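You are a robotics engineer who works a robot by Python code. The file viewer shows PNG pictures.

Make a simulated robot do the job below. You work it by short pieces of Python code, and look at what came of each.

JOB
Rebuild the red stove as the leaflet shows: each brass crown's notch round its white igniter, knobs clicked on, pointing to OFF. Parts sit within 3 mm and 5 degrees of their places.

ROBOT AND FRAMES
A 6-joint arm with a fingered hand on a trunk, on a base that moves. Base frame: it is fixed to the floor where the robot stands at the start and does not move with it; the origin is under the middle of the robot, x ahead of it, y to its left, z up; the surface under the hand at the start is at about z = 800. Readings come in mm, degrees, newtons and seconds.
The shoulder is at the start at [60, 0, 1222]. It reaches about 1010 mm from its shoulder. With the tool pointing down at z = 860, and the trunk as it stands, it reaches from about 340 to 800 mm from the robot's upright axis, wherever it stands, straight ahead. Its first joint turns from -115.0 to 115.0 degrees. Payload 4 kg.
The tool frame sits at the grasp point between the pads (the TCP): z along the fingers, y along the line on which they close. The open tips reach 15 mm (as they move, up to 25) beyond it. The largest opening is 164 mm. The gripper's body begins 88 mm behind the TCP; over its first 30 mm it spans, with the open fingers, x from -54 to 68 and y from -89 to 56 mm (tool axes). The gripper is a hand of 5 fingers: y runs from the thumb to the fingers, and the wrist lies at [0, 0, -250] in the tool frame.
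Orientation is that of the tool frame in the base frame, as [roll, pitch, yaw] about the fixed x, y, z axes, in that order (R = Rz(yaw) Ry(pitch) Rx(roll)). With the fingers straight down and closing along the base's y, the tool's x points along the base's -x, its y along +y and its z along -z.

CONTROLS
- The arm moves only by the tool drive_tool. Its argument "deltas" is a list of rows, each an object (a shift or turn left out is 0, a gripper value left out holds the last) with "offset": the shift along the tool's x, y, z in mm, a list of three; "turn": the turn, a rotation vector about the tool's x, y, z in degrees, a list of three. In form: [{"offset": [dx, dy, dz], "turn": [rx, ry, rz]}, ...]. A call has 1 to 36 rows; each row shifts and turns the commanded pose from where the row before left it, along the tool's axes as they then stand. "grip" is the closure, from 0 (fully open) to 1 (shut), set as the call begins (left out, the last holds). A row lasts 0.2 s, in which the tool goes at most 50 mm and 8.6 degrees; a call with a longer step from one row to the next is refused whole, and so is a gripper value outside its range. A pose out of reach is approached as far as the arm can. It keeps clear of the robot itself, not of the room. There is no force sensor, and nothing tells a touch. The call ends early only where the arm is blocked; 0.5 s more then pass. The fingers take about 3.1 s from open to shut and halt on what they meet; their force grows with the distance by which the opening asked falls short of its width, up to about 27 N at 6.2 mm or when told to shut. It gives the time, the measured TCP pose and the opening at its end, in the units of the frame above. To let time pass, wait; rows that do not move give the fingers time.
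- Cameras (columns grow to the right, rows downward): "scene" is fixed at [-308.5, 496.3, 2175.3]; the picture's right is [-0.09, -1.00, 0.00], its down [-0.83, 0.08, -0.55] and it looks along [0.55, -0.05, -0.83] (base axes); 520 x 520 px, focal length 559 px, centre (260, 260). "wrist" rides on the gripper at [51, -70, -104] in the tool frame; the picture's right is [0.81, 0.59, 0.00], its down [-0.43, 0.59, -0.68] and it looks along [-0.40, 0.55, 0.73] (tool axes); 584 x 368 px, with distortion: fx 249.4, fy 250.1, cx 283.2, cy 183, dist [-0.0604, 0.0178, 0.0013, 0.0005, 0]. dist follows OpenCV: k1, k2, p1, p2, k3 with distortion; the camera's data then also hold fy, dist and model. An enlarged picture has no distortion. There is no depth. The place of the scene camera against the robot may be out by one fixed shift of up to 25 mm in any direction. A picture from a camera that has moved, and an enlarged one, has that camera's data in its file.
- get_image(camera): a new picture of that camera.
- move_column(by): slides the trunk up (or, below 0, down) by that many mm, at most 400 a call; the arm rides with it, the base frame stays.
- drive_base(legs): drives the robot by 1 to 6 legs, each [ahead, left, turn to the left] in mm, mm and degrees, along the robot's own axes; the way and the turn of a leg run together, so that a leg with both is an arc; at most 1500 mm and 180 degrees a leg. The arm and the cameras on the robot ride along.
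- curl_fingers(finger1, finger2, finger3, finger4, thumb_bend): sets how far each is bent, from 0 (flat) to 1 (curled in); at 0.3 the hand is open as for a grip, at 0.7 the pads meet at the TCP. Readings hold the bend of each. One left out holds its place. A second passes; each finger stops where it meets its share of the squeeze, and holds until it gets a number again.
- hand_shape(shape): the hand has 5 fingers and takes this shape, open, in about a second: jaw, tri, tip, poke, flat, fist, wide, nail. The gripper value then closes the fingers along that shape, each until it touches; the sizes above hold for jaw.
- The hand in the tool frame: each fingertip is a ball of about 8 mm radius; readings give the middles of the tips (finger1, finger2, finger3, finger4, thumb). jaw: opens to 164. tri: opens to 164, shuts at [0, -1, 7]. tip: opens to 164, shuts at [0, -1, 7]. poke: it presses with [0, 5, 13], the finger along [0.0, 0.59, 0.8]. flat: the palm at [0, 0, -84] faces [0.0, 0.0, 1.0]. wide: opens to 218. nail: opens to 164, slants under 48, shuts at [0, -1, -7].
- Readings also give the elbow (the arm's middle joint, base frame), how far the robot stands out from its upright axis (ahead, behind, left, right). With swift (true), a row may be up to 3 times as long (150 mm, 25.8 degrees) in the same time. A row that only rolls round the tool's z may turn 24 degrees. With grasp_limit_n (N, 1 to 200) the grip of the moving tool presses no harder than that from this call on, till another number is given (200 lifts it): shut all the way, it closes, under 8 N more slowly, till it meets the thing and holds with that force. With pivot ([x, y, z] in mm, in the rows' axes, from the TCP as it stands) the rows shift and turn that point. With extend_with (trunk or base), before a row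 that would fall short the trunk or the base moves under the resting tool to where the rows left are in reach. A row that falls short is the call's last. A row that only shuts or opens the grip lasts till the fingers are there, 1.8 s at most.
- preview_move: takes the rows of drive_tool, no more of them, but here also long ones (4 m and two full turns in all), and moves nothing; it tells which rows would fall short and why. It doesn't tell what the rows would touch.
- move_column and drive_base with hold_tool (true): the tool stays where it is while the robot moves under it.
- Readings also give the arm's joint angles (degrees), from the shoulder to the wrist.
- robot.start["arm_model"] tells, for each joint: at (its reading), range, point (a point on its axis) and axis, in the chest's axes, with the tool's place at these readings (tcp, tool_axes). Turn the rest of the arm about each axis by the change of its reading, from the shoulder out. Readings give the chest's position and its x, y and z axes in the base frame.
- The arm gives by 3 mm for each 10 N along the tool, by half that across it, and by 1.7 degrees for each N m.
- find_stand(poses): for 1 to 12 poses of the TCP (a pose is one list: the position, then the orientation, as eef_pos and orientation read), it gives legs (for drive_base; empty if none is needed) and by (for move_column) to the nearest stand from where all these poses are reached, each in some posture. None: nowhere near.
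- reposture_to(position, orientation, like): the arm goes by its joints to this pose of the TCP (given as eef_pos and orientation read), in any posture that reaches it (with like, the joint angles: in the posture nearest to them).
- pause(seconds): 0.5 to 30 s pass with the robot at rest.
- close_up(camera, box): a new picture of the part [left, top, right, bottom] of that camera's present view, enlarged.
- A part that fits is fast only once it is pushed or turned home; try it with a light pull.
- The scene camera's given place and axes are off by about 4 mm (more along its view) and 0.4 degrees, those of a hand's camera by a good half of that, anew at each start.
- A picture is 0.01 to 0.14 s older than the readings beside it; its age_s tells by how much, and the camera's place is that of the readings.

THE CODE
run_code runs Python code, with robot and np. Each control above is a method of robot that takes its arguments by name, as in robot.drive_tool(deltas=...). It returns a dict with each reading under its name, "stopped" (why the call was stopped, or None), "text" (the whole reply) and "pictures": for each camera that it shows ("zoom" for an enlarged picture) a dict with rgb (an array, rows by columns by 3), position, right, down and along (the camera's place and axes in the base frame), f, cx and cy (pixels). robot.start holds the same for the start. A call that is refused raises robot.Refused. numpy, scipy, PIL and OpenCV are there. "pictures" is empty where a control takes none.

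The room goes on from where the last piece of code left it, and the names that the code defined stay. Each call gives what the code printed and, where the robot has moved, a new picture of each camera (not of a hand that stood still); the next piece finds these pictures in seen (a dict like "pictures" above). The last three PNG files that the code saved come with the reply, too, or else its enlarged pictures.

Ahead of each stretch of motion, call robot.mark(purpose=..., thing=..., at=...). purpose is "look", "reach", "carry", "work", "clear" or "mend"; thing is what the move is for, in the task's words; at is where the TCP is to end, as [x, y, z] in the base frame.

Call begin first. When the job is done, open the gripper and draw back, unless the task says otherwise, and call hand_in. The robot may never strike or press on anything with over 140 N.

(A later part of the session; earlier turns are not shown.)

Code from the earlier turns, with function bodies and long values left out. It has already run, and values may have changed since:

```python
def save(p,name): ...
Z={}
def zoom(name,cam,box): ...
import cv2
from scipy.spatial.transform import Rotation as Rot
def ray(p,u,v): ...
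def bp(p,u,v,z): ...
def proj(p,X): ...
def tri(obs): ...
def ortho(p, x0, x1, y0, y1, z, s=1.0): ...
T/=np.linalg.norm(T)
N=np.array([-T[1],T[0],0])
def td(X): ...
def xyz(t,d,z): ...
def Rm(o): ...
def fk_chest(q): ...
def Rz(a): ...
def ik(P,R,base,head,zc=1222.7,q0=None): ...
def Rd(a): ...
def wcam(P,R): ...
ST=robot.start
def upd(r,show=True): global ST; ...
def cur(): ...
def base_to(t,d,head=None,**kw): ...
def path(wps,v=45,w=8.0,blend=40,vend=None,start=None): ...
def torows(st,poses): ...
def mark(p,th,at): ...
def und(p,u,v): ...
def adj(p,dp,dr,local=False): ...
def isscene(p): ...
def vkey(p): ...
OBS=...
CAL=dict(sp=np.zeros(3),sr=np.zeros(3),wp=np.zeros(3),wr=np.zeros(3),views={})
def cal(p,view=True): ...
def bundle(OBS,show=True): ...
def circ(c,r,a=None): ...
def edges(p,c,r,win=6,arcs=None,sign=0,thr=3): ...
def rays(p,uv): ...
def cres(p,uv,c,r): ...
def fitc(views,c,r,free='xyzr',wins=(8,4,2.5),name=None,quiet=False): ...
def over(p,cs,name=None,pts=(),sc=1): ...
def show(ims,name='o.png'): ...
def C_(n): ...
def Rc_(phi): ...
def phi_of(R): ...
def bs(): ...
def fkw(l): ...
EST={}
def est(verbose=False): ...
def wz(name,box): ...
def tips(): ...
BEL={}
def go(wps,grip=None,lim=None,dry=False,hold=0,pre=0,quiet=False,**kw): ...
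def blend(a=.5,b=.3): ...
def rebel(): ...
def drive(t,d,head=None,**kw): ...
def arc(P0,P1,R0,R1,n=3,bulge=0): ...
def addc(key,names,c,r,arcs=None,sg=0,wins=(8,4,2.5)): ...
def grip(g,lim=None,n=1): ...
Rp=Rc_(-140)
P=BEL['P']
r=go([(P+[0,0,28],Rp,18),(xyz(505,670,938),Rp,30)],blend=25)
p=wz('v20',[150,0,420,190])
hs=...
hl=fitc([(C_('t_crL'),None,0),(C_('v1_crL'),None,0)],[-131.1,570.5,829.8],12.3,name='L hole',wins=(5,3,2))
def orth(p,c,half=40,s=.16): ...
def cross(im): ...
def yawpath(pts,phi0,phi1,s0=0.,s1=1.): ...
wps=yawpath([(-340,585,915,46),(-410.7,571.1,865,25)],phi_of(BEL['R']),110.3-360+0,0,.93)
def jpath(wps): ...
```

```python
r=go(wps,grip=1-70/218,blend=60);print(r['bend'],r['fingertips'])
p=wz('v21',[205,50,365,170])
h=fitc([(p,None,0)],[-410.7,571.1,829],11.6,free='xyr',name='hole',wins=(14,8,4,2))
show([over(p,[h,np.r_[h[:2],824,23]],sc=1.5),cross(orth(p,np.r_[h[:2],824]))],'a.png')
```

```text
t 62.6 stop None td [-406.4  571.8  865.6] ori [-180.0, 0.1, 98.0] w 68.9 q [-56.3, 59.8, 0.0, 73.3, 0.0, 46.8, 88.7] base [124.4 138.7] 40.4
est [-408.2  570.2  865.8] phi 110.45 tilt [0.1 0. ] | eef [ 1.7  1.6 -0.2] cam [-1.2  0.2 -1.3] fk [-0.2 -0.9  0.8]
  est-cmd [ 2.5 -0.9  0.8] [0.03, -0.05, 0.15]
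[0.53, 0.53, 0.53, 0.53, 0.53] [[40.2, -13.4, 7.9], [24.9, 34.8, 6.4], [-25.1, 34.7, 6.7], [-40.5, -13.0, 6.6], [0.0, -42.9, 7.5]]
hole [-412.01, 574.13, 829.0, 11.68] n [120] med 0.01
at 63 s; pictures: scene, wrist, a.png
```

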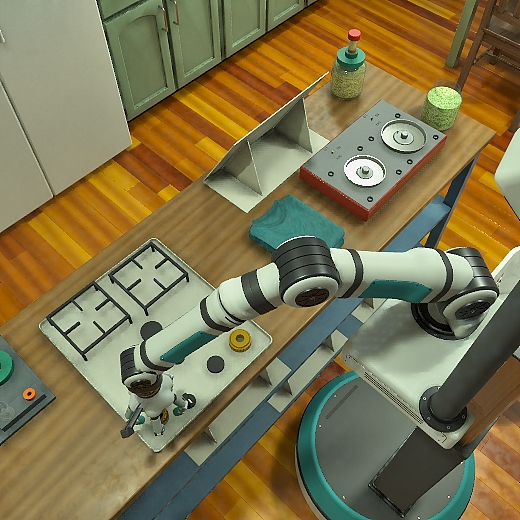

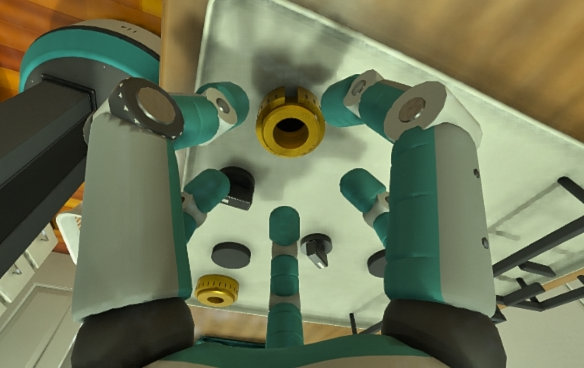

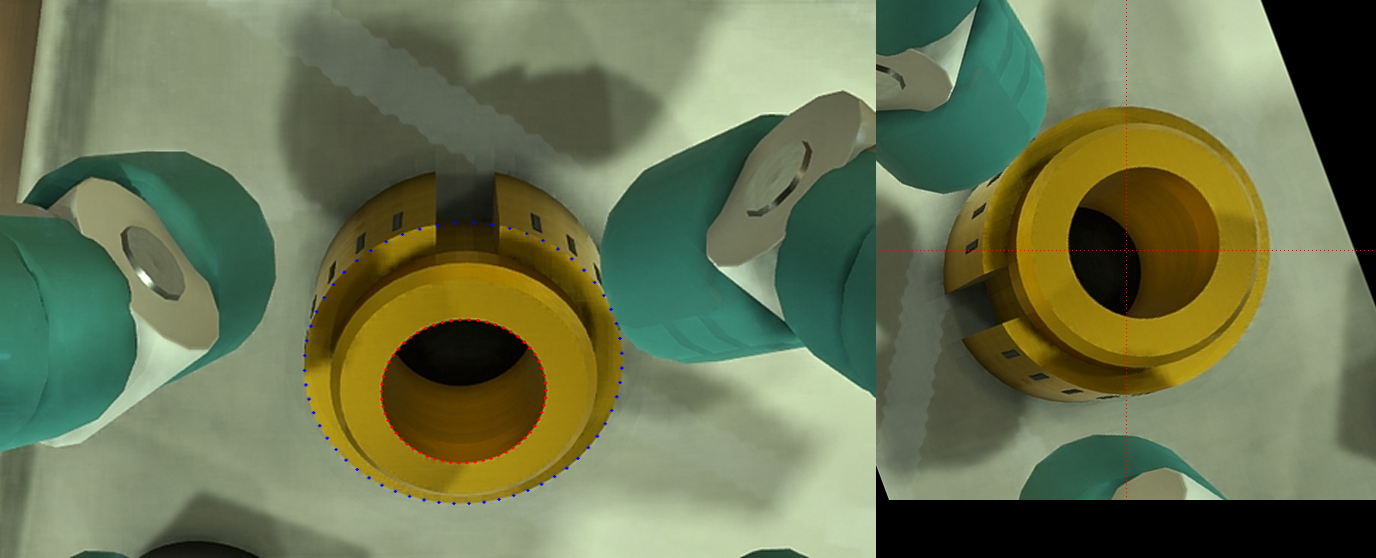

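```python
OBS['crStop'].append(('v21',)+tuple(proj(p,xyz(*h[:3]))[0]))
wz('v21bk',[20,190,120,280]);wz('v21a',[180,225,280,315]);wz('v21b',[290,215,400,290]);wz('v21c',[195,150,285,220])
show([Z['v21bk']['rgb'],Z['v21a']['rgb'],Z['v21b']['rgb']],'b.png')
Rt=Rc_(110.3)
blend(.8)
c=xyz(-411.6,573.6,0)
r=go([(c+[0,0,845],Rt,14),(c+[0,0,823],Rt,10)],blend=25)
p=wz('v22',[205,105,365,225])
h=fitc([(p,None,0)],[-412,574,829],11.6,free='xyr',name='hole',wins=(14,8,4,2))
assert np.hypot(*(h[:2]-td(EST['P'])[:2]))<5
grip(1-30/218,16)
p=wz('v23',[205,105,365,225])
h=fitc([(p,None,0)],np.r_[td(EST['P'])[:2],829],11.6,free='xyr',name='hole',wins=(14,8,4,2))
show([over(p,[h,np.r_[h[:2],824,23]],sc=1.5),cross(orth(p,np.r_[h[:2],824]))],'a.png')
```

```text
t 64.0 stop None td [-411.7  573.9  822.7] ori [-180.0, 0.1, 98.0] w 68.9 q [-56.2, 65.6, 0.0, 69.2, 0.0, 45.0, 88.7] base [124.4 138.7] 40.4
est [-412.6  573.8  822.8] phi 110.44 tilt [0. 0.] | eef [ 0.8  0.1 -0.1] cam [-1.1  0.4 -0.9] fk [ 0.1 -0.3  0.5]
  est-cmd [-1.   0.2 -0.2] [0.04, -0.02, 0.14]
hole [-411.69, 575.15, 829.0, 11.75] n [120] med 0.04
t 65.5 stop None td [-411.5  573.8  822.4] ori [-180.0, 0.1, 98.0] w 39.9 q [-56.2, 65.6, 0.0, 69.3, 0.0, 44.9, 88.7] base [124.4 138.7] 40.4
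[0.61, 0.6, 0.6, 0.6, 0.6] [[25.9, -8.1, 5.7], [16.0, 22.1, 7.0], [-17.3, 24.3, 6.5], [-27.1, -9.0, 6.8], [0.1, -28.4, 6.4]]
est [-412.2  573.7  822.3] phi 110.44 tilt [0. 0.] | eef [0.8 0.1 0.1] cam [-1.1  0.4 -0.6] fk [ 0.2 -0.3  0.2]
hole [-411.01, 574.61, 829.0, 11.74] n [120] med 0.05
at 66 s; pictures: scene, wrist, b.png, a.png
```

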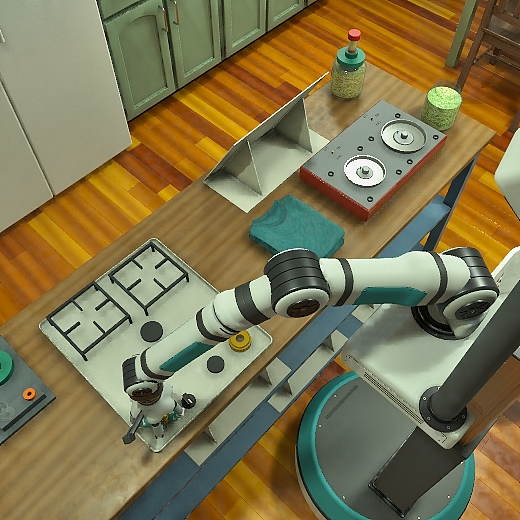

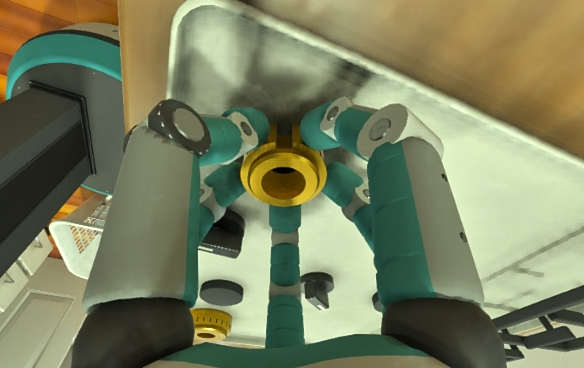

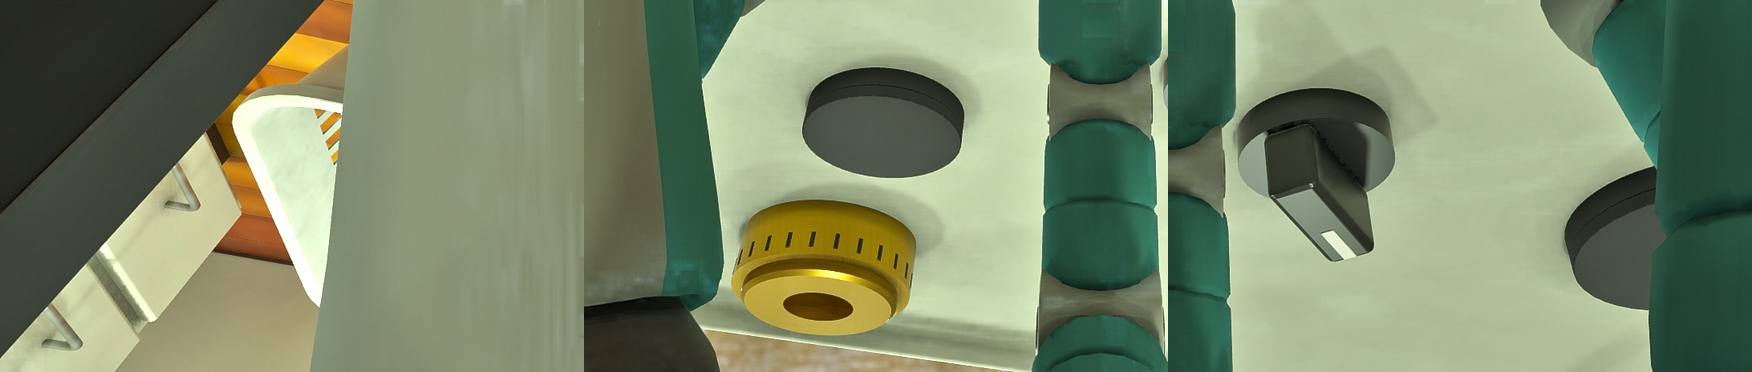

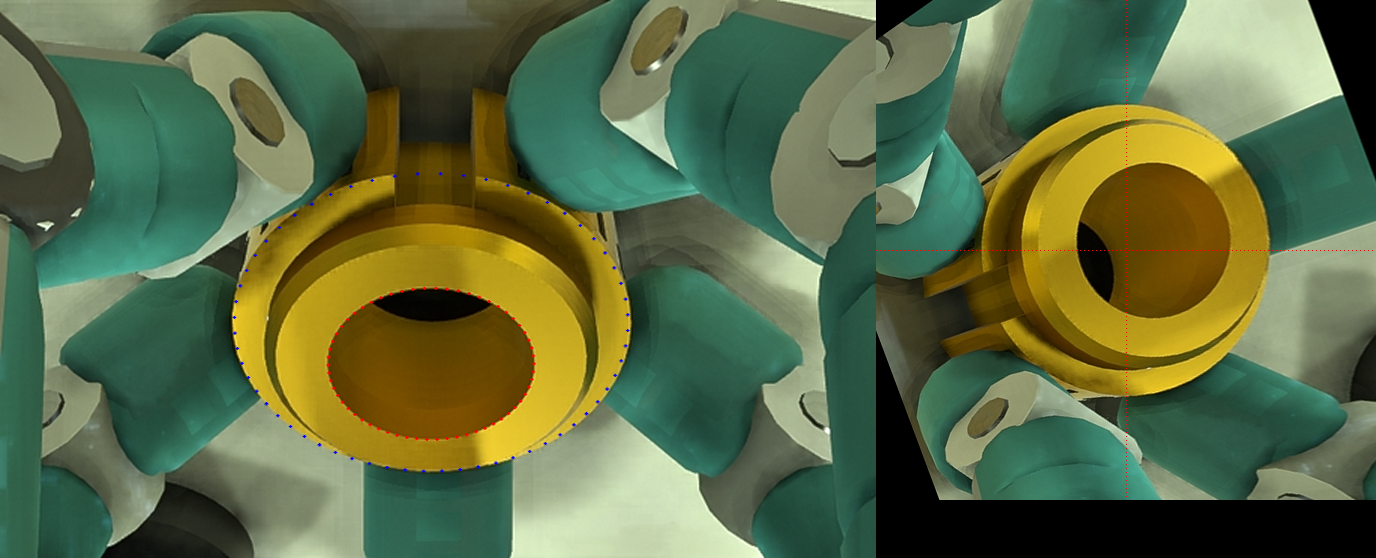

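```python
wz('v23bk',[30,180,130,290]);show([Z['v23bk']['rgb']],'b.png')
def ang(v): return np.degrees(np.arctan2(-v[0],v[1]))
def notch(p,h,pts,dz=-5):
    a=[ang(td(bp(p,u,v,h[2]+dz))[:2]-h[:2]) for u,v in pts];a[1]=a[0]+(a[1]-a[0]+180)%360-180;return np.mean(a),a
print(notch(p,h,[(394/1.5,176/1.5),(473/1.5,176/1.5)]),phi_of(EST['R']))
blend(.7)
mark('carry','small brass crown',xyz(523.5,673.5,889))
P=td(BEL['P'])
wps=yawpath([(P[0],P[1],850,16),(P[0]+90,P[1]+15,925,40),(495,672,930,46),(523,673.5,913.5,15)],110.3,0.3,0.04,.96)
jpath(wps)
r=go(wps,blend=50)
p=wz('v24',[205,60,365,225]);zoom('m24','scene',[340,145,390,195])
h=fitc([(p,None,0)],td(EST['P'])+[0,-1,6.7],11.6,free='xyr',name='hole',wins=(14,8,4,2))
show([over(p,[h,[523,673.5,869,27]],sc=2),over(C_('m24'),[h],sc=1.5)],'a.png')
```

```text
(np.float64(109.67375410914073), [np.float64(120.00180564501426), np.float64(99.3457025732672)]) 110.43672605023022
[-412.   573.7  850. ] 110 [-56.3  63.8   0.   68.8  -0.   47.5  88.8] 0.0
[-402.6  575.3  857.9] 110 [-55.7  61.9   0.   71.3  -0.   46.9  88.2] 0.0
[-322.   588.7  925. ] 98 [-50.1  47.1   0.   88.4  -0.   44.6  95.3] 0.0
[-198.5  601.3  925.8] 83 [-40.   38.    0.  105.6  -0.1  36.5 100.1] 0.0
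[ 30.2 624.6 927.2] 55 [-14.   29.5   0.  121.4  -0.2  29.2 101.7] 0.0
[258.9 647.9 928.6] 28 [ 15.1  32.3   0.  115.6  -0.2  32.1 100.1] 0.0
[487.6 671.2 930. ] 0 [ 36.1  46.3   0.   88.7  -0.2  45.  106.6] 0.0
[495. 672. 930.] 0 [ 36.6  47.    0.   87.5  -0.2  45.6 106.1] 0.0
[523.  673.5 913.5] 0 [ 38.6  51.2   0.   82.4  -0.2  46.4 104.1] 0.0
t 72.0 stop None td [521.3 672.2 915.6] ori [179.8, 0.2, -12.1] w 40.6 q [39.0, 50.1, 0.0, 83.5, -0.2, 46.3, 103.7] base [124.4 138.7] 40.4
est [521.7 671.2 914.5] phi 0.35 tilt [ 0.  -0.2] | eef [-0.4  1.   1.1] cam [-1.1 -0.6  0.2] fk [ 0.7 -0.2 -0.6]
  est-cmd [-1.3 -2.3  1. ] [-0.15, -0.02, 0.05]
hole [522.36, 669.14, 921.24, 11.81] n [120] med 0.0
at 72 s; pictures: scene, wrist, b.png, a.png
```

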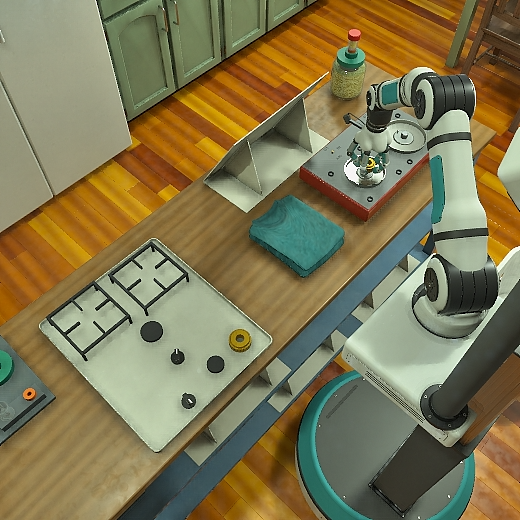

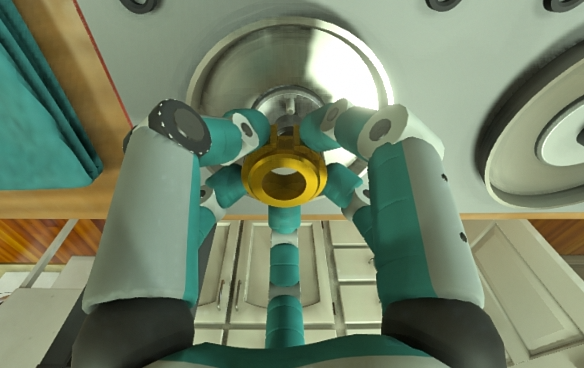

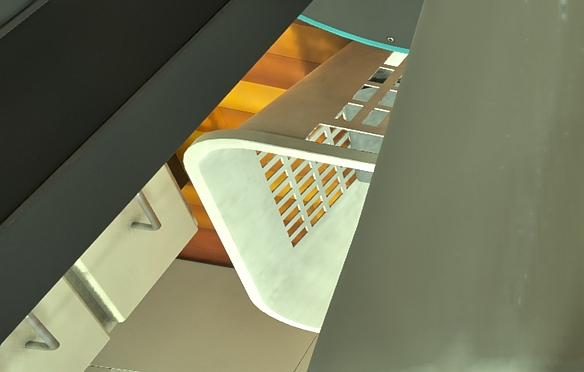

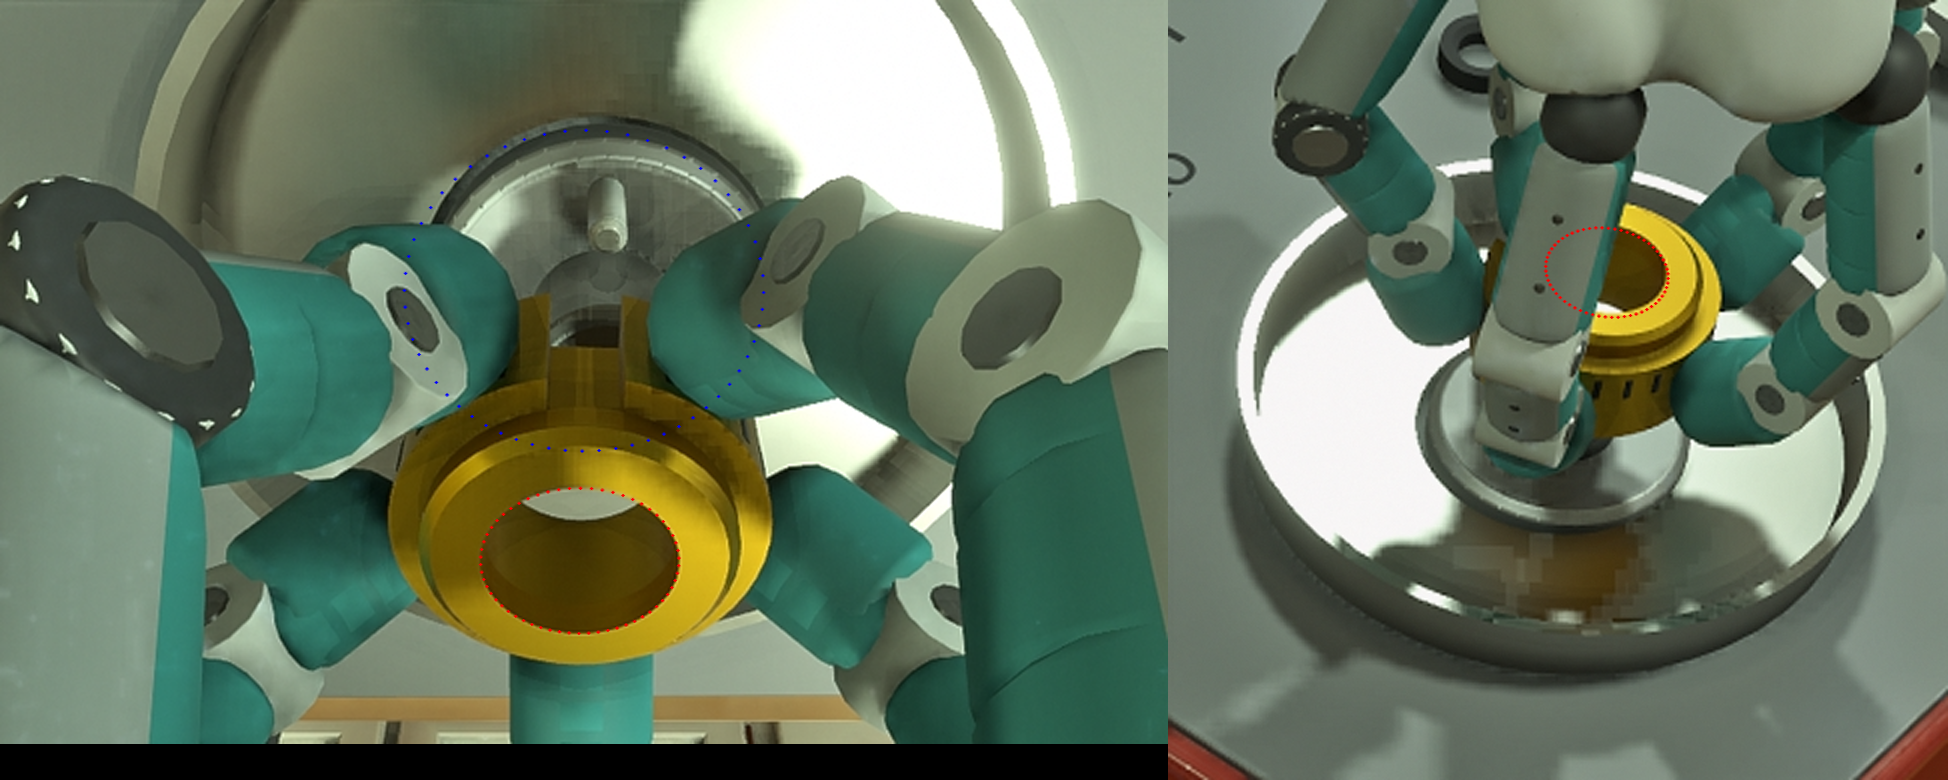

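```python
q=wz('v24r',[160,0,410,160]);wz('v24i',[250,80,330,140])
rim24=fitc([(q,[(-75,75)],0)],[525,675,881.5],64.3,free='xyr',name='rim24',wins=(14,6,3,2))
rim20=fitc([(C_('v20'),None,0)],[523,673.5,881.5],64.6,free='xyr',name='rim20',wins=(4,3,2))
rimS=fitc([(C_('m24'),[(60,130),(200,250)],0)],[523.5,673.5,881.5],64.3,free='xy',name='rimscene',wins=(5,3,2))
hs=fitc([(C_('m24'),[(130,280)],0)],h[:3],11.7,free='xy',name='crown scene',wins=(8,4,2))
show([over(q,[rim24],sc=1.5),over(C_('v20'),[rim20],sc=1.5)],'a.png');show([over(C_('m24'),[rimS,hs],sc=2),over(C_('v24i'),[],sc=1.5)],'b.png')
```

```text
rim24 [525.51, 675.35, 881.5, 64.36] n [47] med 0.04
rim20 [523.18, 674.49, 881.5, 64.11] n [100] med 0.08
rimscene [525.78, 675.21, 881.5, 64.3] n [30] med 0.12
crown scene [523.09, 669.95, 921.24, 11.7] n [49] med 0.01
at 72 s; pictures: a.png, b.png
```

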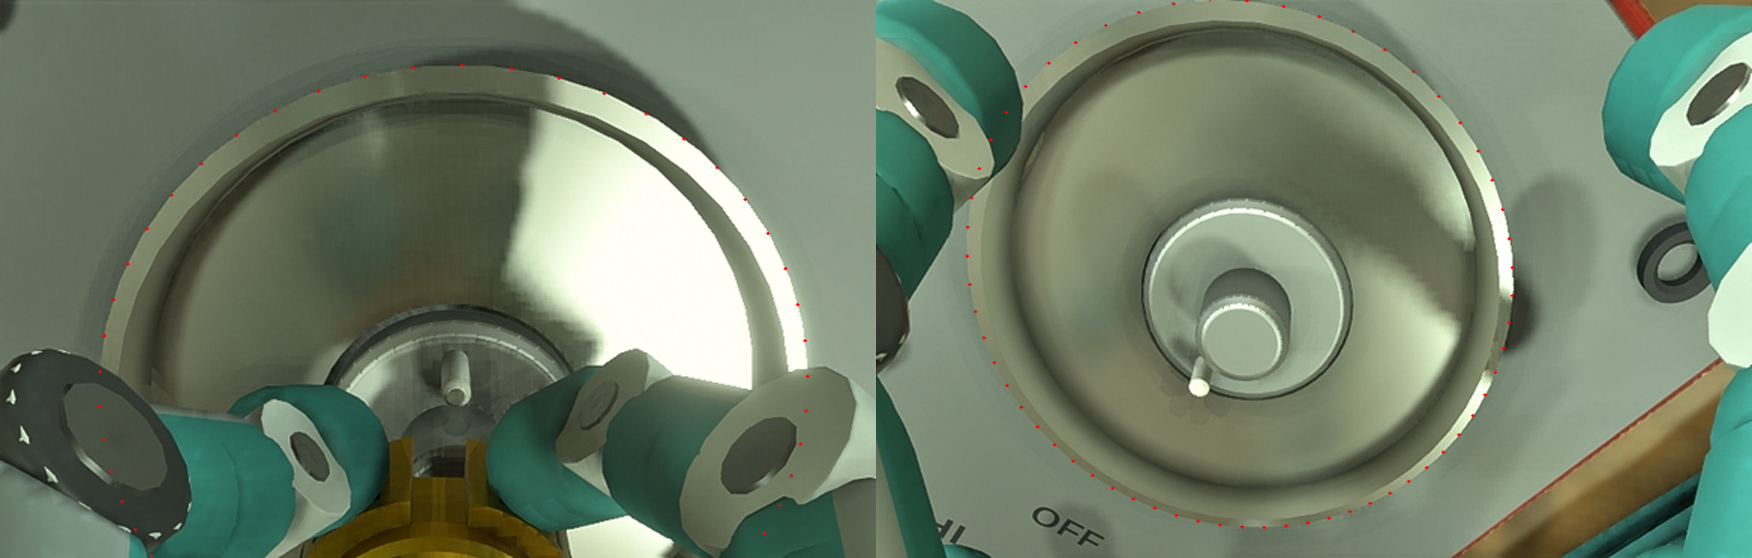

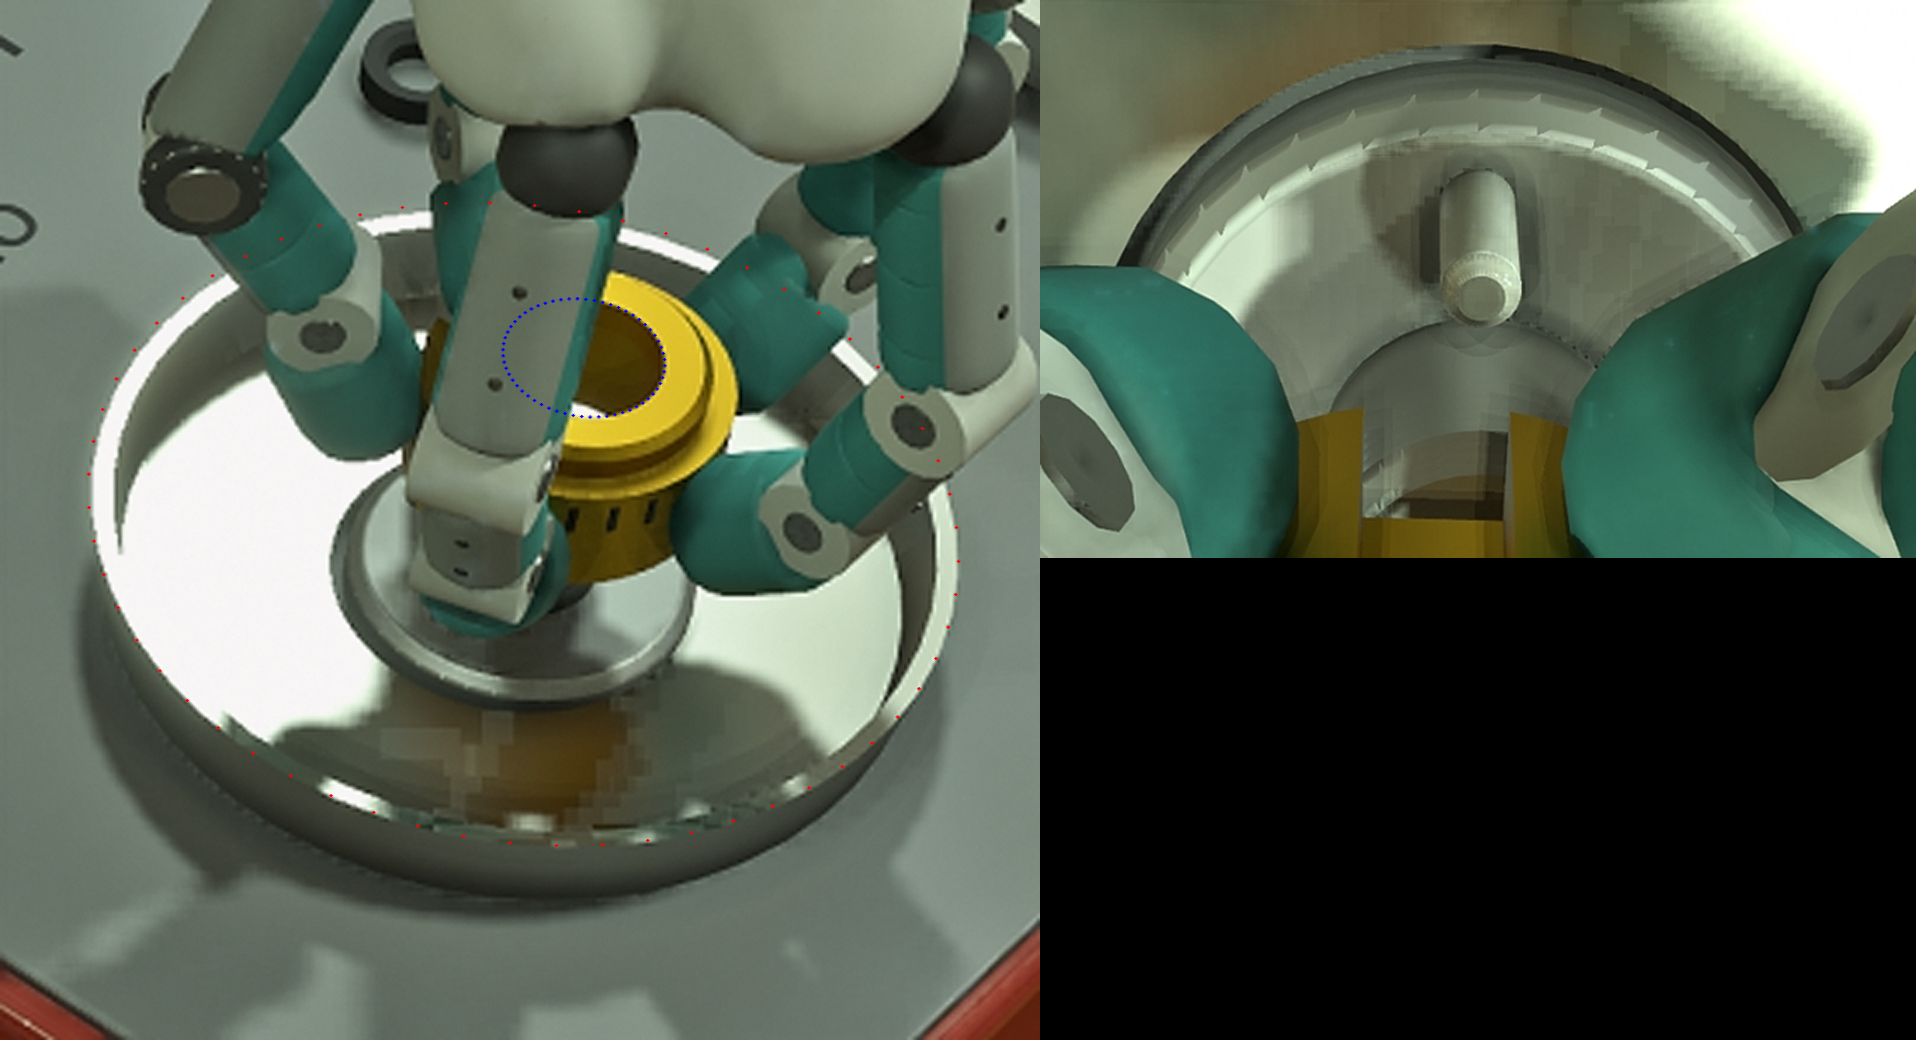

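```python
def ob(n,x): return (n,)+tuple(proj(C_(n),xyz(*x[:3]))[0])
rimS=fitc([(C_('m24'),[(40,130),(200,270)],0)],[525,674.5,881.5],63.8,free='xyr',name='rimscene',wins=(4,3,2))
OBS['ignL'].append(('v24i',295.3,197));OBS['rimS']=[ob('v24r',rim24),ob('v20',rim20),ob('m24',rimS)];OBS['held24']=[ob('v24',h),ob('m24',hs)]
OBS['so6'].append(('v20a',494,224));OBS['stemLtop'].append(('v20a',104,218));OBS['soE'].append(('v20c',226,184))
X=bundle(OBS)
print(td(X['postL']-X['held24']),td(X['rimS']-X['held24']),td(X['ignL']-X['held24']))
p=C_('v24');h=fitc([(p,None,0)],td(X['held24']),11.7,free='xyr',name='hole',wins=(4,2))
print(notch(p,h,[(549/2,380/2),(623/2,380/2)]),notch(C_('v24i'),h,[((1362-1040)/1.5,408/1.5),((1511-1040)/1.5,412/1.5)],-23),ang(td(X['ignL']-X['postL'])))
```

```text
rimscene [525.32, 674.64, 881.5, 63.93] n [39] med 0.06
scene [16.3  8.1 -1.8] [-1.21, 0.43, 0.65] wrist [ 2.8 -6.   4.6] [0.09, -0.53, -0.35] sd [6.02, 6.62, 6.64, 0.26, 0.28, 0.11, 0.98, 2.28, 2.32, 0.16, 0.13, 0.15]
crLtop [-129.6  571.4  826.4] [[0.4, 0.2], [-0.2, 0.3]]
crStop [-410.5  572.9  820.3] [[-0.7, -0.5], [0.1, 0.1], [-0.4, -0.2], [-0.8, -0.1]]
knAw [-269.6  663.5  823.5] [[0.8, 0.2], [0.2, 0.2], [-0.4, 0.0]]
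knBw [-334.8  541.8  822. ] [[0.1, 0.1], [-0.1, 0.1]]
bLh [-155.5  706.1  803.5] [[0.5, 0.7], [-0.6, 0.5], [-0.1, 0.1]]
gfoot [-98.9 812.5 800.8] [[-0.4, 0.0], [0.4, -1.6], [0.1, 1.3]]
gfoot2 [-249.2  813.3  798.9] [[-0.3, -0.8], [1.2, -0.8]]
stemLtop [539.2 814.  859.3] [[1.0, -1.4], [-0.8, -4.7], [-3.5, -10.7], [1.6, 0.7]]
so6 [451.6 749.1 860. ] [[0.1, 17.1], [1.2, 11.1], [-0.6, 0.4], [-1.5, 1.0]]
offL [533.5 782.9 857.1] [[0.2, 1.6], [-0.5, 0.8], [-0.4, -0.6]]
hiL [566.1 810.7 857.2] [[0.5, 0.5], [1.9, -1.1], [1.2, 0.5]]
postR [702.7 666.6 930.8] [[0.4, -1.5], [-1.8, -11.6]]
ignR [702.9 689.6 919. ] [[-0.6, 1.8], [1.1, 12.8]]
postL [528.7 678.2 891.3] [[1.3, -10.2], [-3.4, -1.7], [-1.4, -0.0]]
ignL [528.5 696.1 887.3] [[-0.6, -2.4], [0.9, -2.5], [0.8, 0.9], [-0.4, -0.2]]
soE [641.4 617.  943.4] [[0.3, 1.1], [52.8, -147.1], [0.2, -0.8]]
held10 [698.1 666.6 942.3] [[-0.1, 0.3], [0.7, 1.6]]
rimS [528.3 677.9 881. ] [[0.9, 0.1], [-1.5, 97.4], [0.2, 4.9]]
held24 [525.6 674.8 922.4] [[1.0, 0.8], [-1.7, 0.7]]
[  3.1   3.4 -31.1] [  2.7   3.1 -41.4] [  2.9  21.4 -35.1]
hole [525.34, 675.01, 922.39, 10.94] n [120] med 0.02
(np.float64(-1.4980577050236246), [np.float64(8.676970984736446), np.float64(-11.673086394783695)]) (np.float64(-1.4429041495861732), [np.float64(9.941044992841135), np.float64(-12.826853292013482)]) 0.4918844858857364
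at 72 s; pictures: none, as the robot has not moved
```

```python
CAL.update(sp=np.array([5.1,-12.6,-13.3]),sr=np.array([-.24,-.15,.48]),wp=np.array([.4,-1.3,-.5]),wr=np.array([.1,-.04,-.06]),views={})
print(td(bp(C_('v20c'),226,184,872)),td(bp(C_('v20a'),494,224,872)),td(bp(C_('v20a'),104,218,877)))
OBS['soE'].pop();OBS['soD']=[('v20c',226,184),('s5',365,406),('v13c',1458-1168,88)]
OBS['so6']=[('s3',97,142),('v2_st',304,250),('v10b',408,329),('v20a',494,224)]
OBS['soA']=[('s5',292,124),('v13a',88,85)];OBS['soB']=[('s5',130,265),('v13b',734-584,137)];OBS['soC']=[('s5',62,324),('v13b',996-584,168)]
OBS['stemRtop']=[('s5',134,141),('v13a',401,283)]
for k in ['soD','soA','soB','soC','stemRtop','rimS','held24']: print(k,[td(bp(C_(n),u,v,{'stemRtop':877,'rimS':881.5,'held24':921.2}.get(k,872))) for n,u,v in OBS[k]])
```

```text
[657.5 749.2 872. ] [448.5 746.2 872. ] [522.6 799.5 877. ]
soD [array([657.5, 749.2, 872. ]), array([659.6, 599.9, 872. ]), array([660.6, 600.5, 872. ])]
soA [array([806.3, 751.7, 872. ]), array([807.6, 752.1, 872. ])]
soB [array([657.5, 749.5, 872. ]), array([658.1, 750.6, 872. ])]
soC [array([597.9, 748.8, 872. ]), array([598.6, 749.6, 872. ])]
stemRtop [array([730.3, 803.3, 877. ]), array([732.4, 804. , 877. ])]
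rimS [array([525.6, 675.4, 881.5]), array([523.2, 674.4, 881.5]), array([525.2, 674.5, 881.5])]
held24 [array([522.4, 669.1, 921.2]), array([523. , 669.8, 921.2])]
at 72 s; pictures: none, as the robot has not moved
```

```python
OBS['soD'].pop(0);OBS['soB'].append(('v20c',226,184))
X=bundle(OBS)
print(td(X['postL']-X['held24']),td(X['rimS']-X['held24']),td(X['ignL']-X['held24']))
p=C_('v24');h=fitc([(p,None,0)],td(X['held24']),11.7,free='xyr',name='hole',wins=(4,2))
print(notch(p,h,[(549/2,380/2),(623/2,380/2)]),notch(C_('v24i'),h,[((1362-1040)/1.5,408/1.5),((1511-1040)/1.5,412/1.5)],-23),ang(td(X['ignL']-X['postL'])))
for k,v in CAL['views'].items(): print(td(k),td(v[:3]),v[3:].round(2).tolist())
```

```text
scene [  2.3 -11.3 -15.7] [-0.21, -0.3, 0.42] wrist [-1.  -1.4  0.1] [0.09, -0.01, -0.07] sd [4.25, 4.48, 5.19, 0.17, 0.21, 0.07, 0.55, 1.16, 1.13, 0.13, 0.09, 0.08]
crLtop [-131.5  572.   828.4] [[-0.2, -0.1], [0.1, -0.1]]
crStop [-411.1  572.5  828.4] [[0.0, -0.0], [-0.1, -0.1], [-0.3, 0.3], [-0.2, -0.1]]
knAw [-270.7  663.6  829.8] [[0.1, -0.3], [0.5, 0.2], [-0.2, -0.3]]
knBw [-336.3  541.6  829.1] [[0.4, 0.2], [-0.2, 0.3]]
bLh [-156.7  706.7  808.3] [[0.2, 0.3], [-0.3, 0.2], [0.0, -0.0]]
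gfoot [-99.8 811.9 807.9] [[-0.2, -0.4], [0.3, -0.3], [0.1, -0.1]]
gfoot2 [-249.4  813.5  805.7] [[-0.1, -0.2], [0.3, -0.2]]
stemLtop [523.  802.4 875.2] [[0.2, 0.1], [-0.1, 0.6], [-0.3, 0.0], [0.1, -0.2]]
so6 [448.7 748.  871. ] [[-0.1, 1.7], [1.1, -0.9], [-0.2, 0.1], [0.0, 0.4]]
offL [523.6 775.7 867.4] [[0.2, -0.1], [-0.4, 0.0], [-1.0, 0.4]]
hiL [556.  803.4 867. ] [[-0.0, -0.3], [0.5, -0.1], [0.4, -0.2]]
postR [734.5 676.7 890.5] [[0.1, -0.2], [-0.2, -0.3]]
ignR [734.4 703.  885.7] [[0.2, -0.4], [-0.2, -0.4]]
postL [524.6 673.5 890.9] [[-0.4, 1.0], [0.3, 0.2], [0.5, -0.3]]
ignL [524.8 692.8 886.1] [[0.8, -1.5], [-0.2, -0.6], [-0.8, 0.1], [-0.1, -0.1]]
soE [600.3 599.9 871.8] [[-0.0, 0.2], [0.7, 0.5]]
held10 [728.2 677.1 907. ] [[-0.1, 0.4], [0.6, 1.2]]
rimS [524.3 675.1 882.1] [[0.0, 0.3], [-0.1, -0.3], [-0.5, -0.0]]
held24 [521.2 669.9 922.6] [[0.3, 0.3], [-0.5, 0.2]]
soD [661.1 601.1 870.2] [[0.5, 0.3], [0.0, 0.1]]
soA [808.8 753.5 870.1] [[0.0, 0.1], [-0.0, 0.0]]
soB [658.8 751.2 870.9] [[-0.2, -0.2], [0.1, -0.2], [-0.0, 0.0]]
soC [599.1 750.3 870.8] [[-0.0, -0.0], [0.0, -0.0]]
stemRtop [733.1 805.7 875. ] [[-0.1, -0.5], [0.1, -0.2]]
[  3.4   3.6 -31.8] [  3.1   5.2 -40.5] [  3.6  22.9 -36.6]
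hole [521.12, 670.01, 922.65, 11.62] n [120] med 0.01
(np.float64(-1.476573889304266), [np.float64(8.578345381035085), np.float64(-11.531493159643617)]) (np.float64(-1.7998508908618964), [np.float64(9.051100564531696), np.float64(-12.650802346255489)]) -0.5085482409798688
[-489.5  540.1  969.7] [ 0.1 -0.5 -0.1] [-0.01, 0.01, -0.01]
[ -16.5  550.8 1138. ] [-0.5 -0.1  0.1] [0.03, 0.04, -0.0]
[ 160.5  414.8 1138.7] [-0.   0.1  0.3] [0.0, -0.05, 0.03]
[ -72.   705.  1004.5] [ 0.   0.7 -0.1] [0.02, -0.02, -0.06]
[ 560.2  604.9 1042.4] [ 0.1 -0.   0.2] [0.01, -0.0, -0.0]
[ 578.5  610.5 1014.2] [ 0.9 -0.1 -0.2] [-0.03, -0.02, -0.02]
[ 228.3  979.2 1461. ] [0.4 0.  0.1] [-0.05, -0.04, 0.03]
[ 521.3  758.1 1018.3] [ 0.  -0.2  0.3] [-0.0, 0.01, 0.01]
[ 728.   589.8 1050. ] [-0.4  0.  -0.4] [-0.01, 0.03, 0.01]
[ 743.3  589.7 1026.1] [-0.6 -0.  -0.1] [0.01, 0.03, -0.0]
at 72 s; pictures: none, as the robot has not moved
```

```python
def rel(dt,dd,dz,dphi=0,v=6,via=None,**kw):
    P=BEL['P'];R=Rz(dphi)@BEL['R'];w=[]
    if via is not None: w.append((P+xyz(dt,dd,via),R,v))
    return go(w+[(P+xyz(dt,dd,dz),R,v)],blend=20,**kw)
r=rel(3.4,3.9,-6,1.8)
p=wz('v25',[205,60,365,225]);q=wz('v25r',[160,0,410,170]);pi=wz('v25i',[250,85,330,145]);zoom('m25','scene',[340,145,390,195])
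h=fitc([(p,None,0)],td(EST['P'])+[-.5,-1.2,8.1],11.6,free='xyr',name='hole',wins=(14,8,4,2))
rim=fitc([(q,[(-70,70)],0)],[524.3,675.1,882.1],64.2,free='xyr',name='rim',wins=(8,4,2))
hs=fitc([(C_('m25'),[(130,280)],0)],h[:3],11.7,free='xy',name='crown scene',wins=(8,4,2))
show([over(pi,[],pts=[[524.8,692.8,886.1]],sc=1.5),over(C_('m25'),[hs],sc=1.5)],'a.png')
```

```text
t 72.9 stop None td [526.1 675.  908.5] ori [179.9, -0.2, -10.4] w 40.6 q [39.0, 51.4, 0.0, 82.4, -0.3, 46.1, 102.0] base [124.4 138.7] 40.4
est [525.2 674.1 907.4] phi 2.09 tilt [ 0.2 -0. ] | eef [0.8 0.9 1.1] cam [-0.5  0.1  1.1] fk [-0.2 -0.5 -1.1]
  est-cmd [-1.2 -3.3 -0.1] [-0.04, -0.21, -0.01]
hole [524.65, 673.38, 915.47, 11.56] n [119] med 0.06
rim [524.16, 674.93, 882.1, 63.6] n [44] med 0.05
crown scene [525.83, 674.53, 915.47, 11.7] n [49] med 0.02
at 73 s; pictures: scene, wrist, a.png
```

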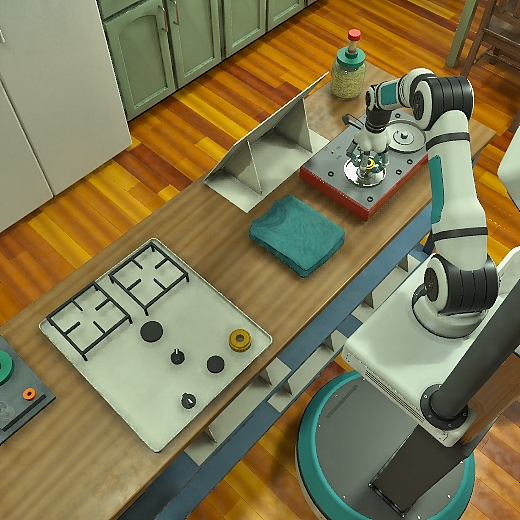

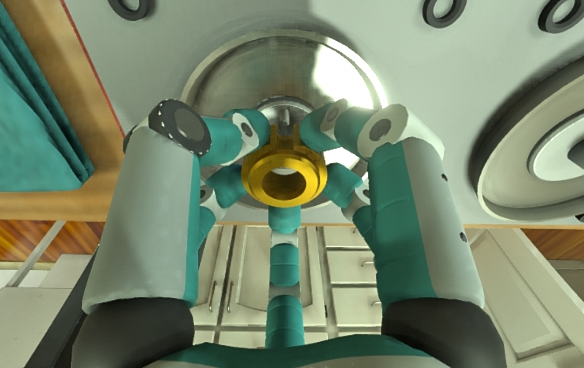

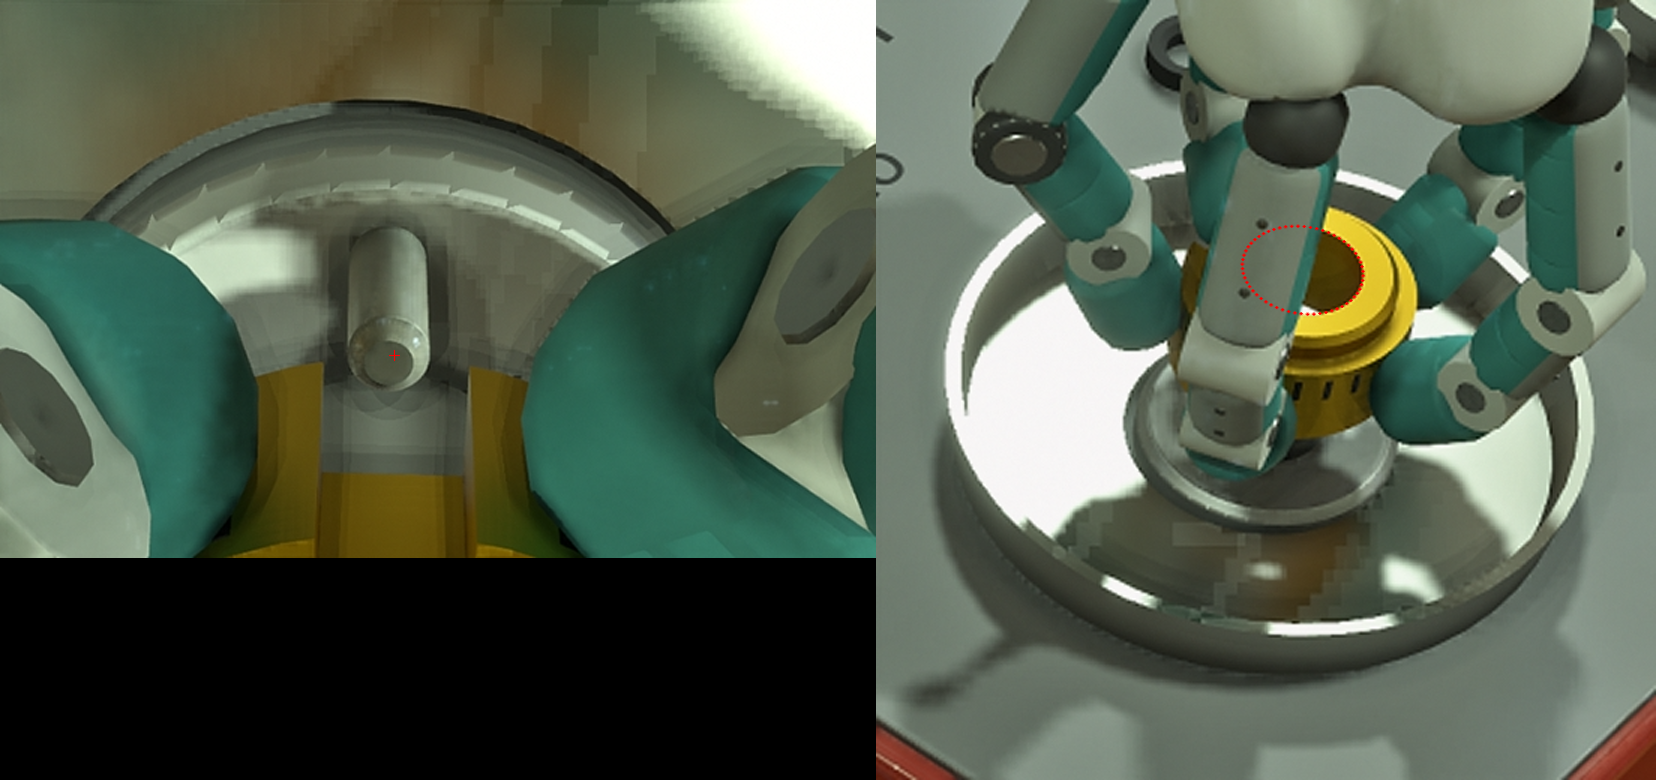

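```python
r=rel(-.3,0,-19,0,v=4.5);print(r['fingertips'])
p=wz('v26',[205,90,365,225]);zoom('m26','scene',[345,150,385,190])
h=fitc([(p,None,0)],td(EST['P'])+[-.5,-.7,8.1],11.6,free='xyr',name='hole',wins=(14,8,4,2))
show([over(p,[h],pts=[[524.8,692.8,886.1]],sc=2),over(C_('m26'),[],sc=1.5)],'a.png')
```

```text
t 74.4 stop None td [527.5 676.7 890.3] ori [179.9, -0.2, -10.4] w 40.2 q [39.0, 53.5, 0.0, 81.6, -0.3, 44.6, 102.0] base [124.3 138.6] 40.4
est [526.2 675.5 889.1] phi 2.08 tilt [0.3 0.1] | eef [1.2 1.2 1.2] cam [-1.2 -0.2  0.4] fk [-0.  -0.5 -0.8]
  est-cmd [ 0.1 -1.9  0.6] [0.05, -0.26, -0.02]
[[25.8, -7.9, 6.6], [16.1, 22.4, 7.0], [-17.0, 23.2, 6.2], [-26.7, -9.2, 6.0], [0.2, -26.7, 5.7]]
hole [525.68, 674.8, 897.19, 11.59] n [120] med 0.04
at 74 s; pictures: scene, wrist, a.png
```

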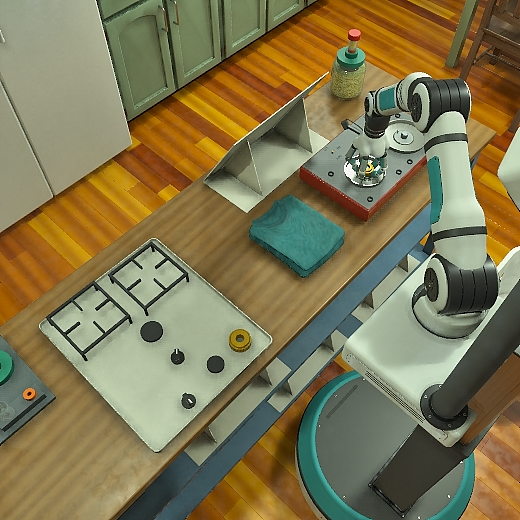

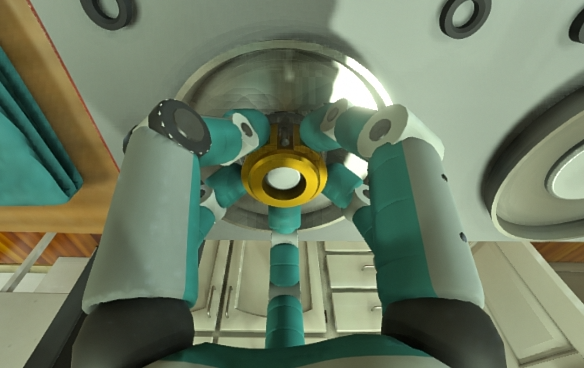

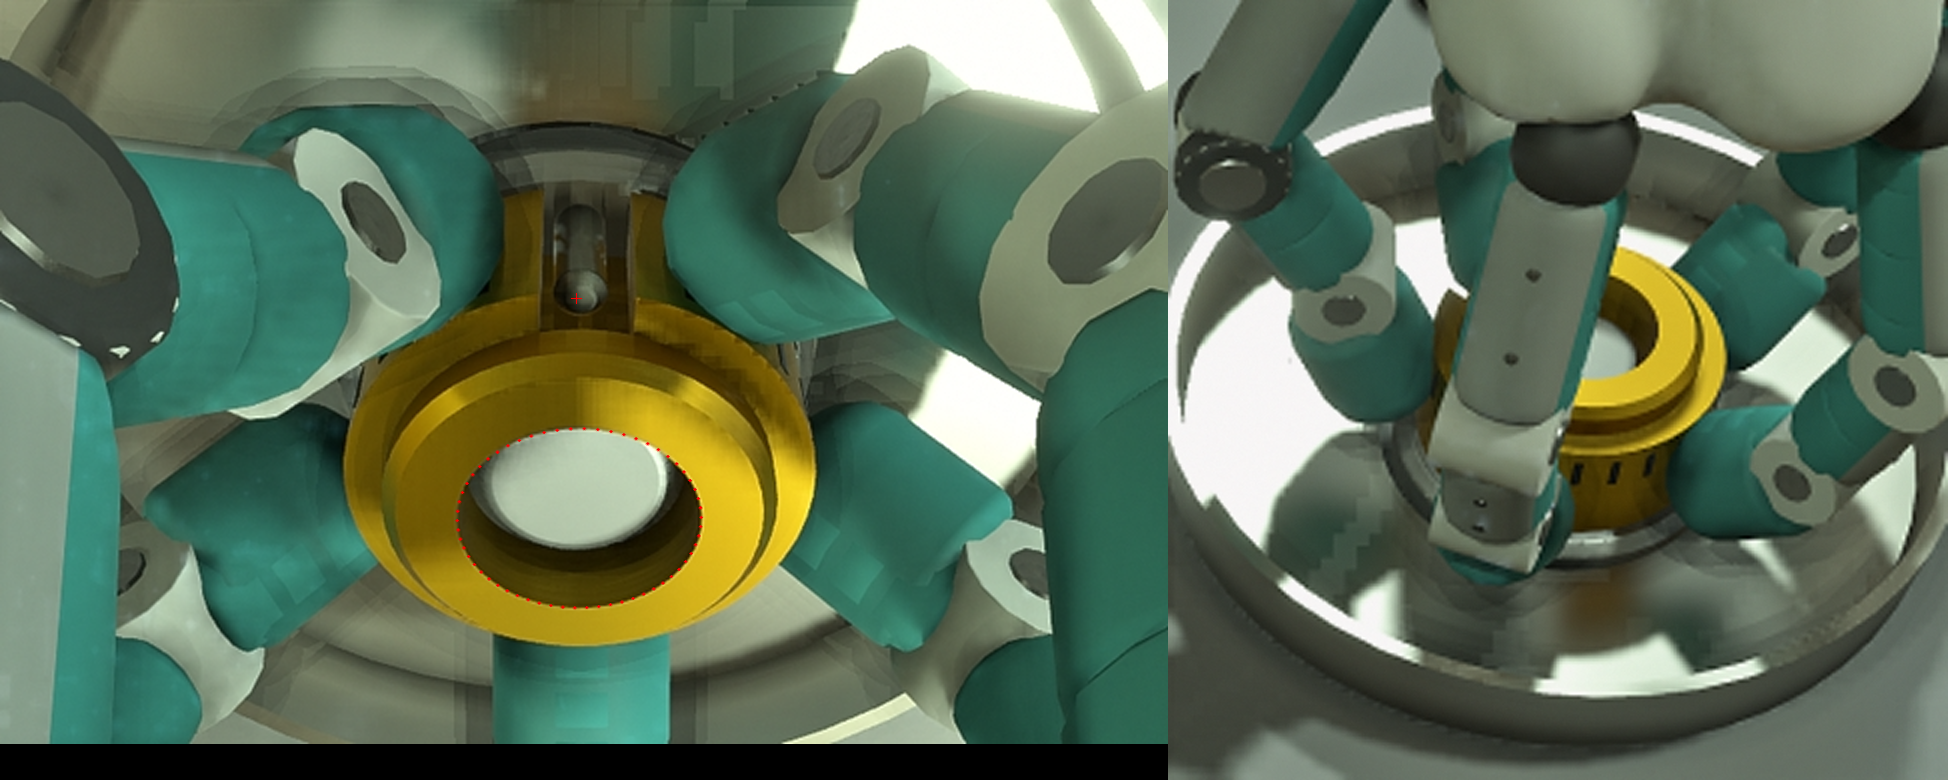

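```python
mark('clear','small brass crown',xyz(505,670,945))
grip(1-66/218)
blend(.7)
P=BEL['P'];R=BEL['R']
r=go([(P+[0,0,32],R,18),(xyz(515,672,942),R,30)],blend=25);blend()
p=wz('v27',[215,20,375,140]);zoom('m27','scene',[345,150,385,190])
h=fitc([(p,None,0)],[524.6,673.8,896],11.6,free='xyz',name='hole',wins=(14,8,4,2))
show([over(p,[h],sc=2),over(C_('m27'),[h],sc=1.5)],'a.png')
```

```text
t 75.7 stop None td [526.8 676.5 889.8] ori [179.9, -0.2, -10.4] w 66.0 q [39.0, 53.6, 0.0, 81.5, -0.3, 44.6, 102.1] base [124.4 138.7] 40.4
[0.54, 0.54, 0.54, 0.54, 0.54] [[39.1, -12.1, 5.9], [24.1, 33.3, 6.7], [-24.1, 33.6, 6.2], [-39.4, -13.2, 7.3], [0.5, -40.2, 7.3]]
est [526.4 675.9 888.3] phi 2.06 tilt [0.2 0. ] | eef [0.4 0.7 1.5] cam [-0.7  0.4 -0.6] fk [ 0.2 -0.5 -0.4]
t 77.0 stop None td [515.  671.7 943.6] ori [179.9, -0.3, -10.4] w 65.8 q [38.5, 46.5, 0.0, 85.6, -0.3, 47.6, 102.6] base [124.3 138.6] 40.4
est [514.8 671.  942.4] phi 2.04 tilt [0.3 0. ] | eef [0.2 0.7 1.2] cam [-1.   0.7  0.6] fk [ 0.4 -0.7 -0.9]
  est-cmd [-0.2 -1.   0.4] [0.02, -0.26, -0.05]
hole [525.79, 675.67, 897.2, 11.6] n [105] med 0.0
at 77 s; pictures: scene, wrist, a.png
```

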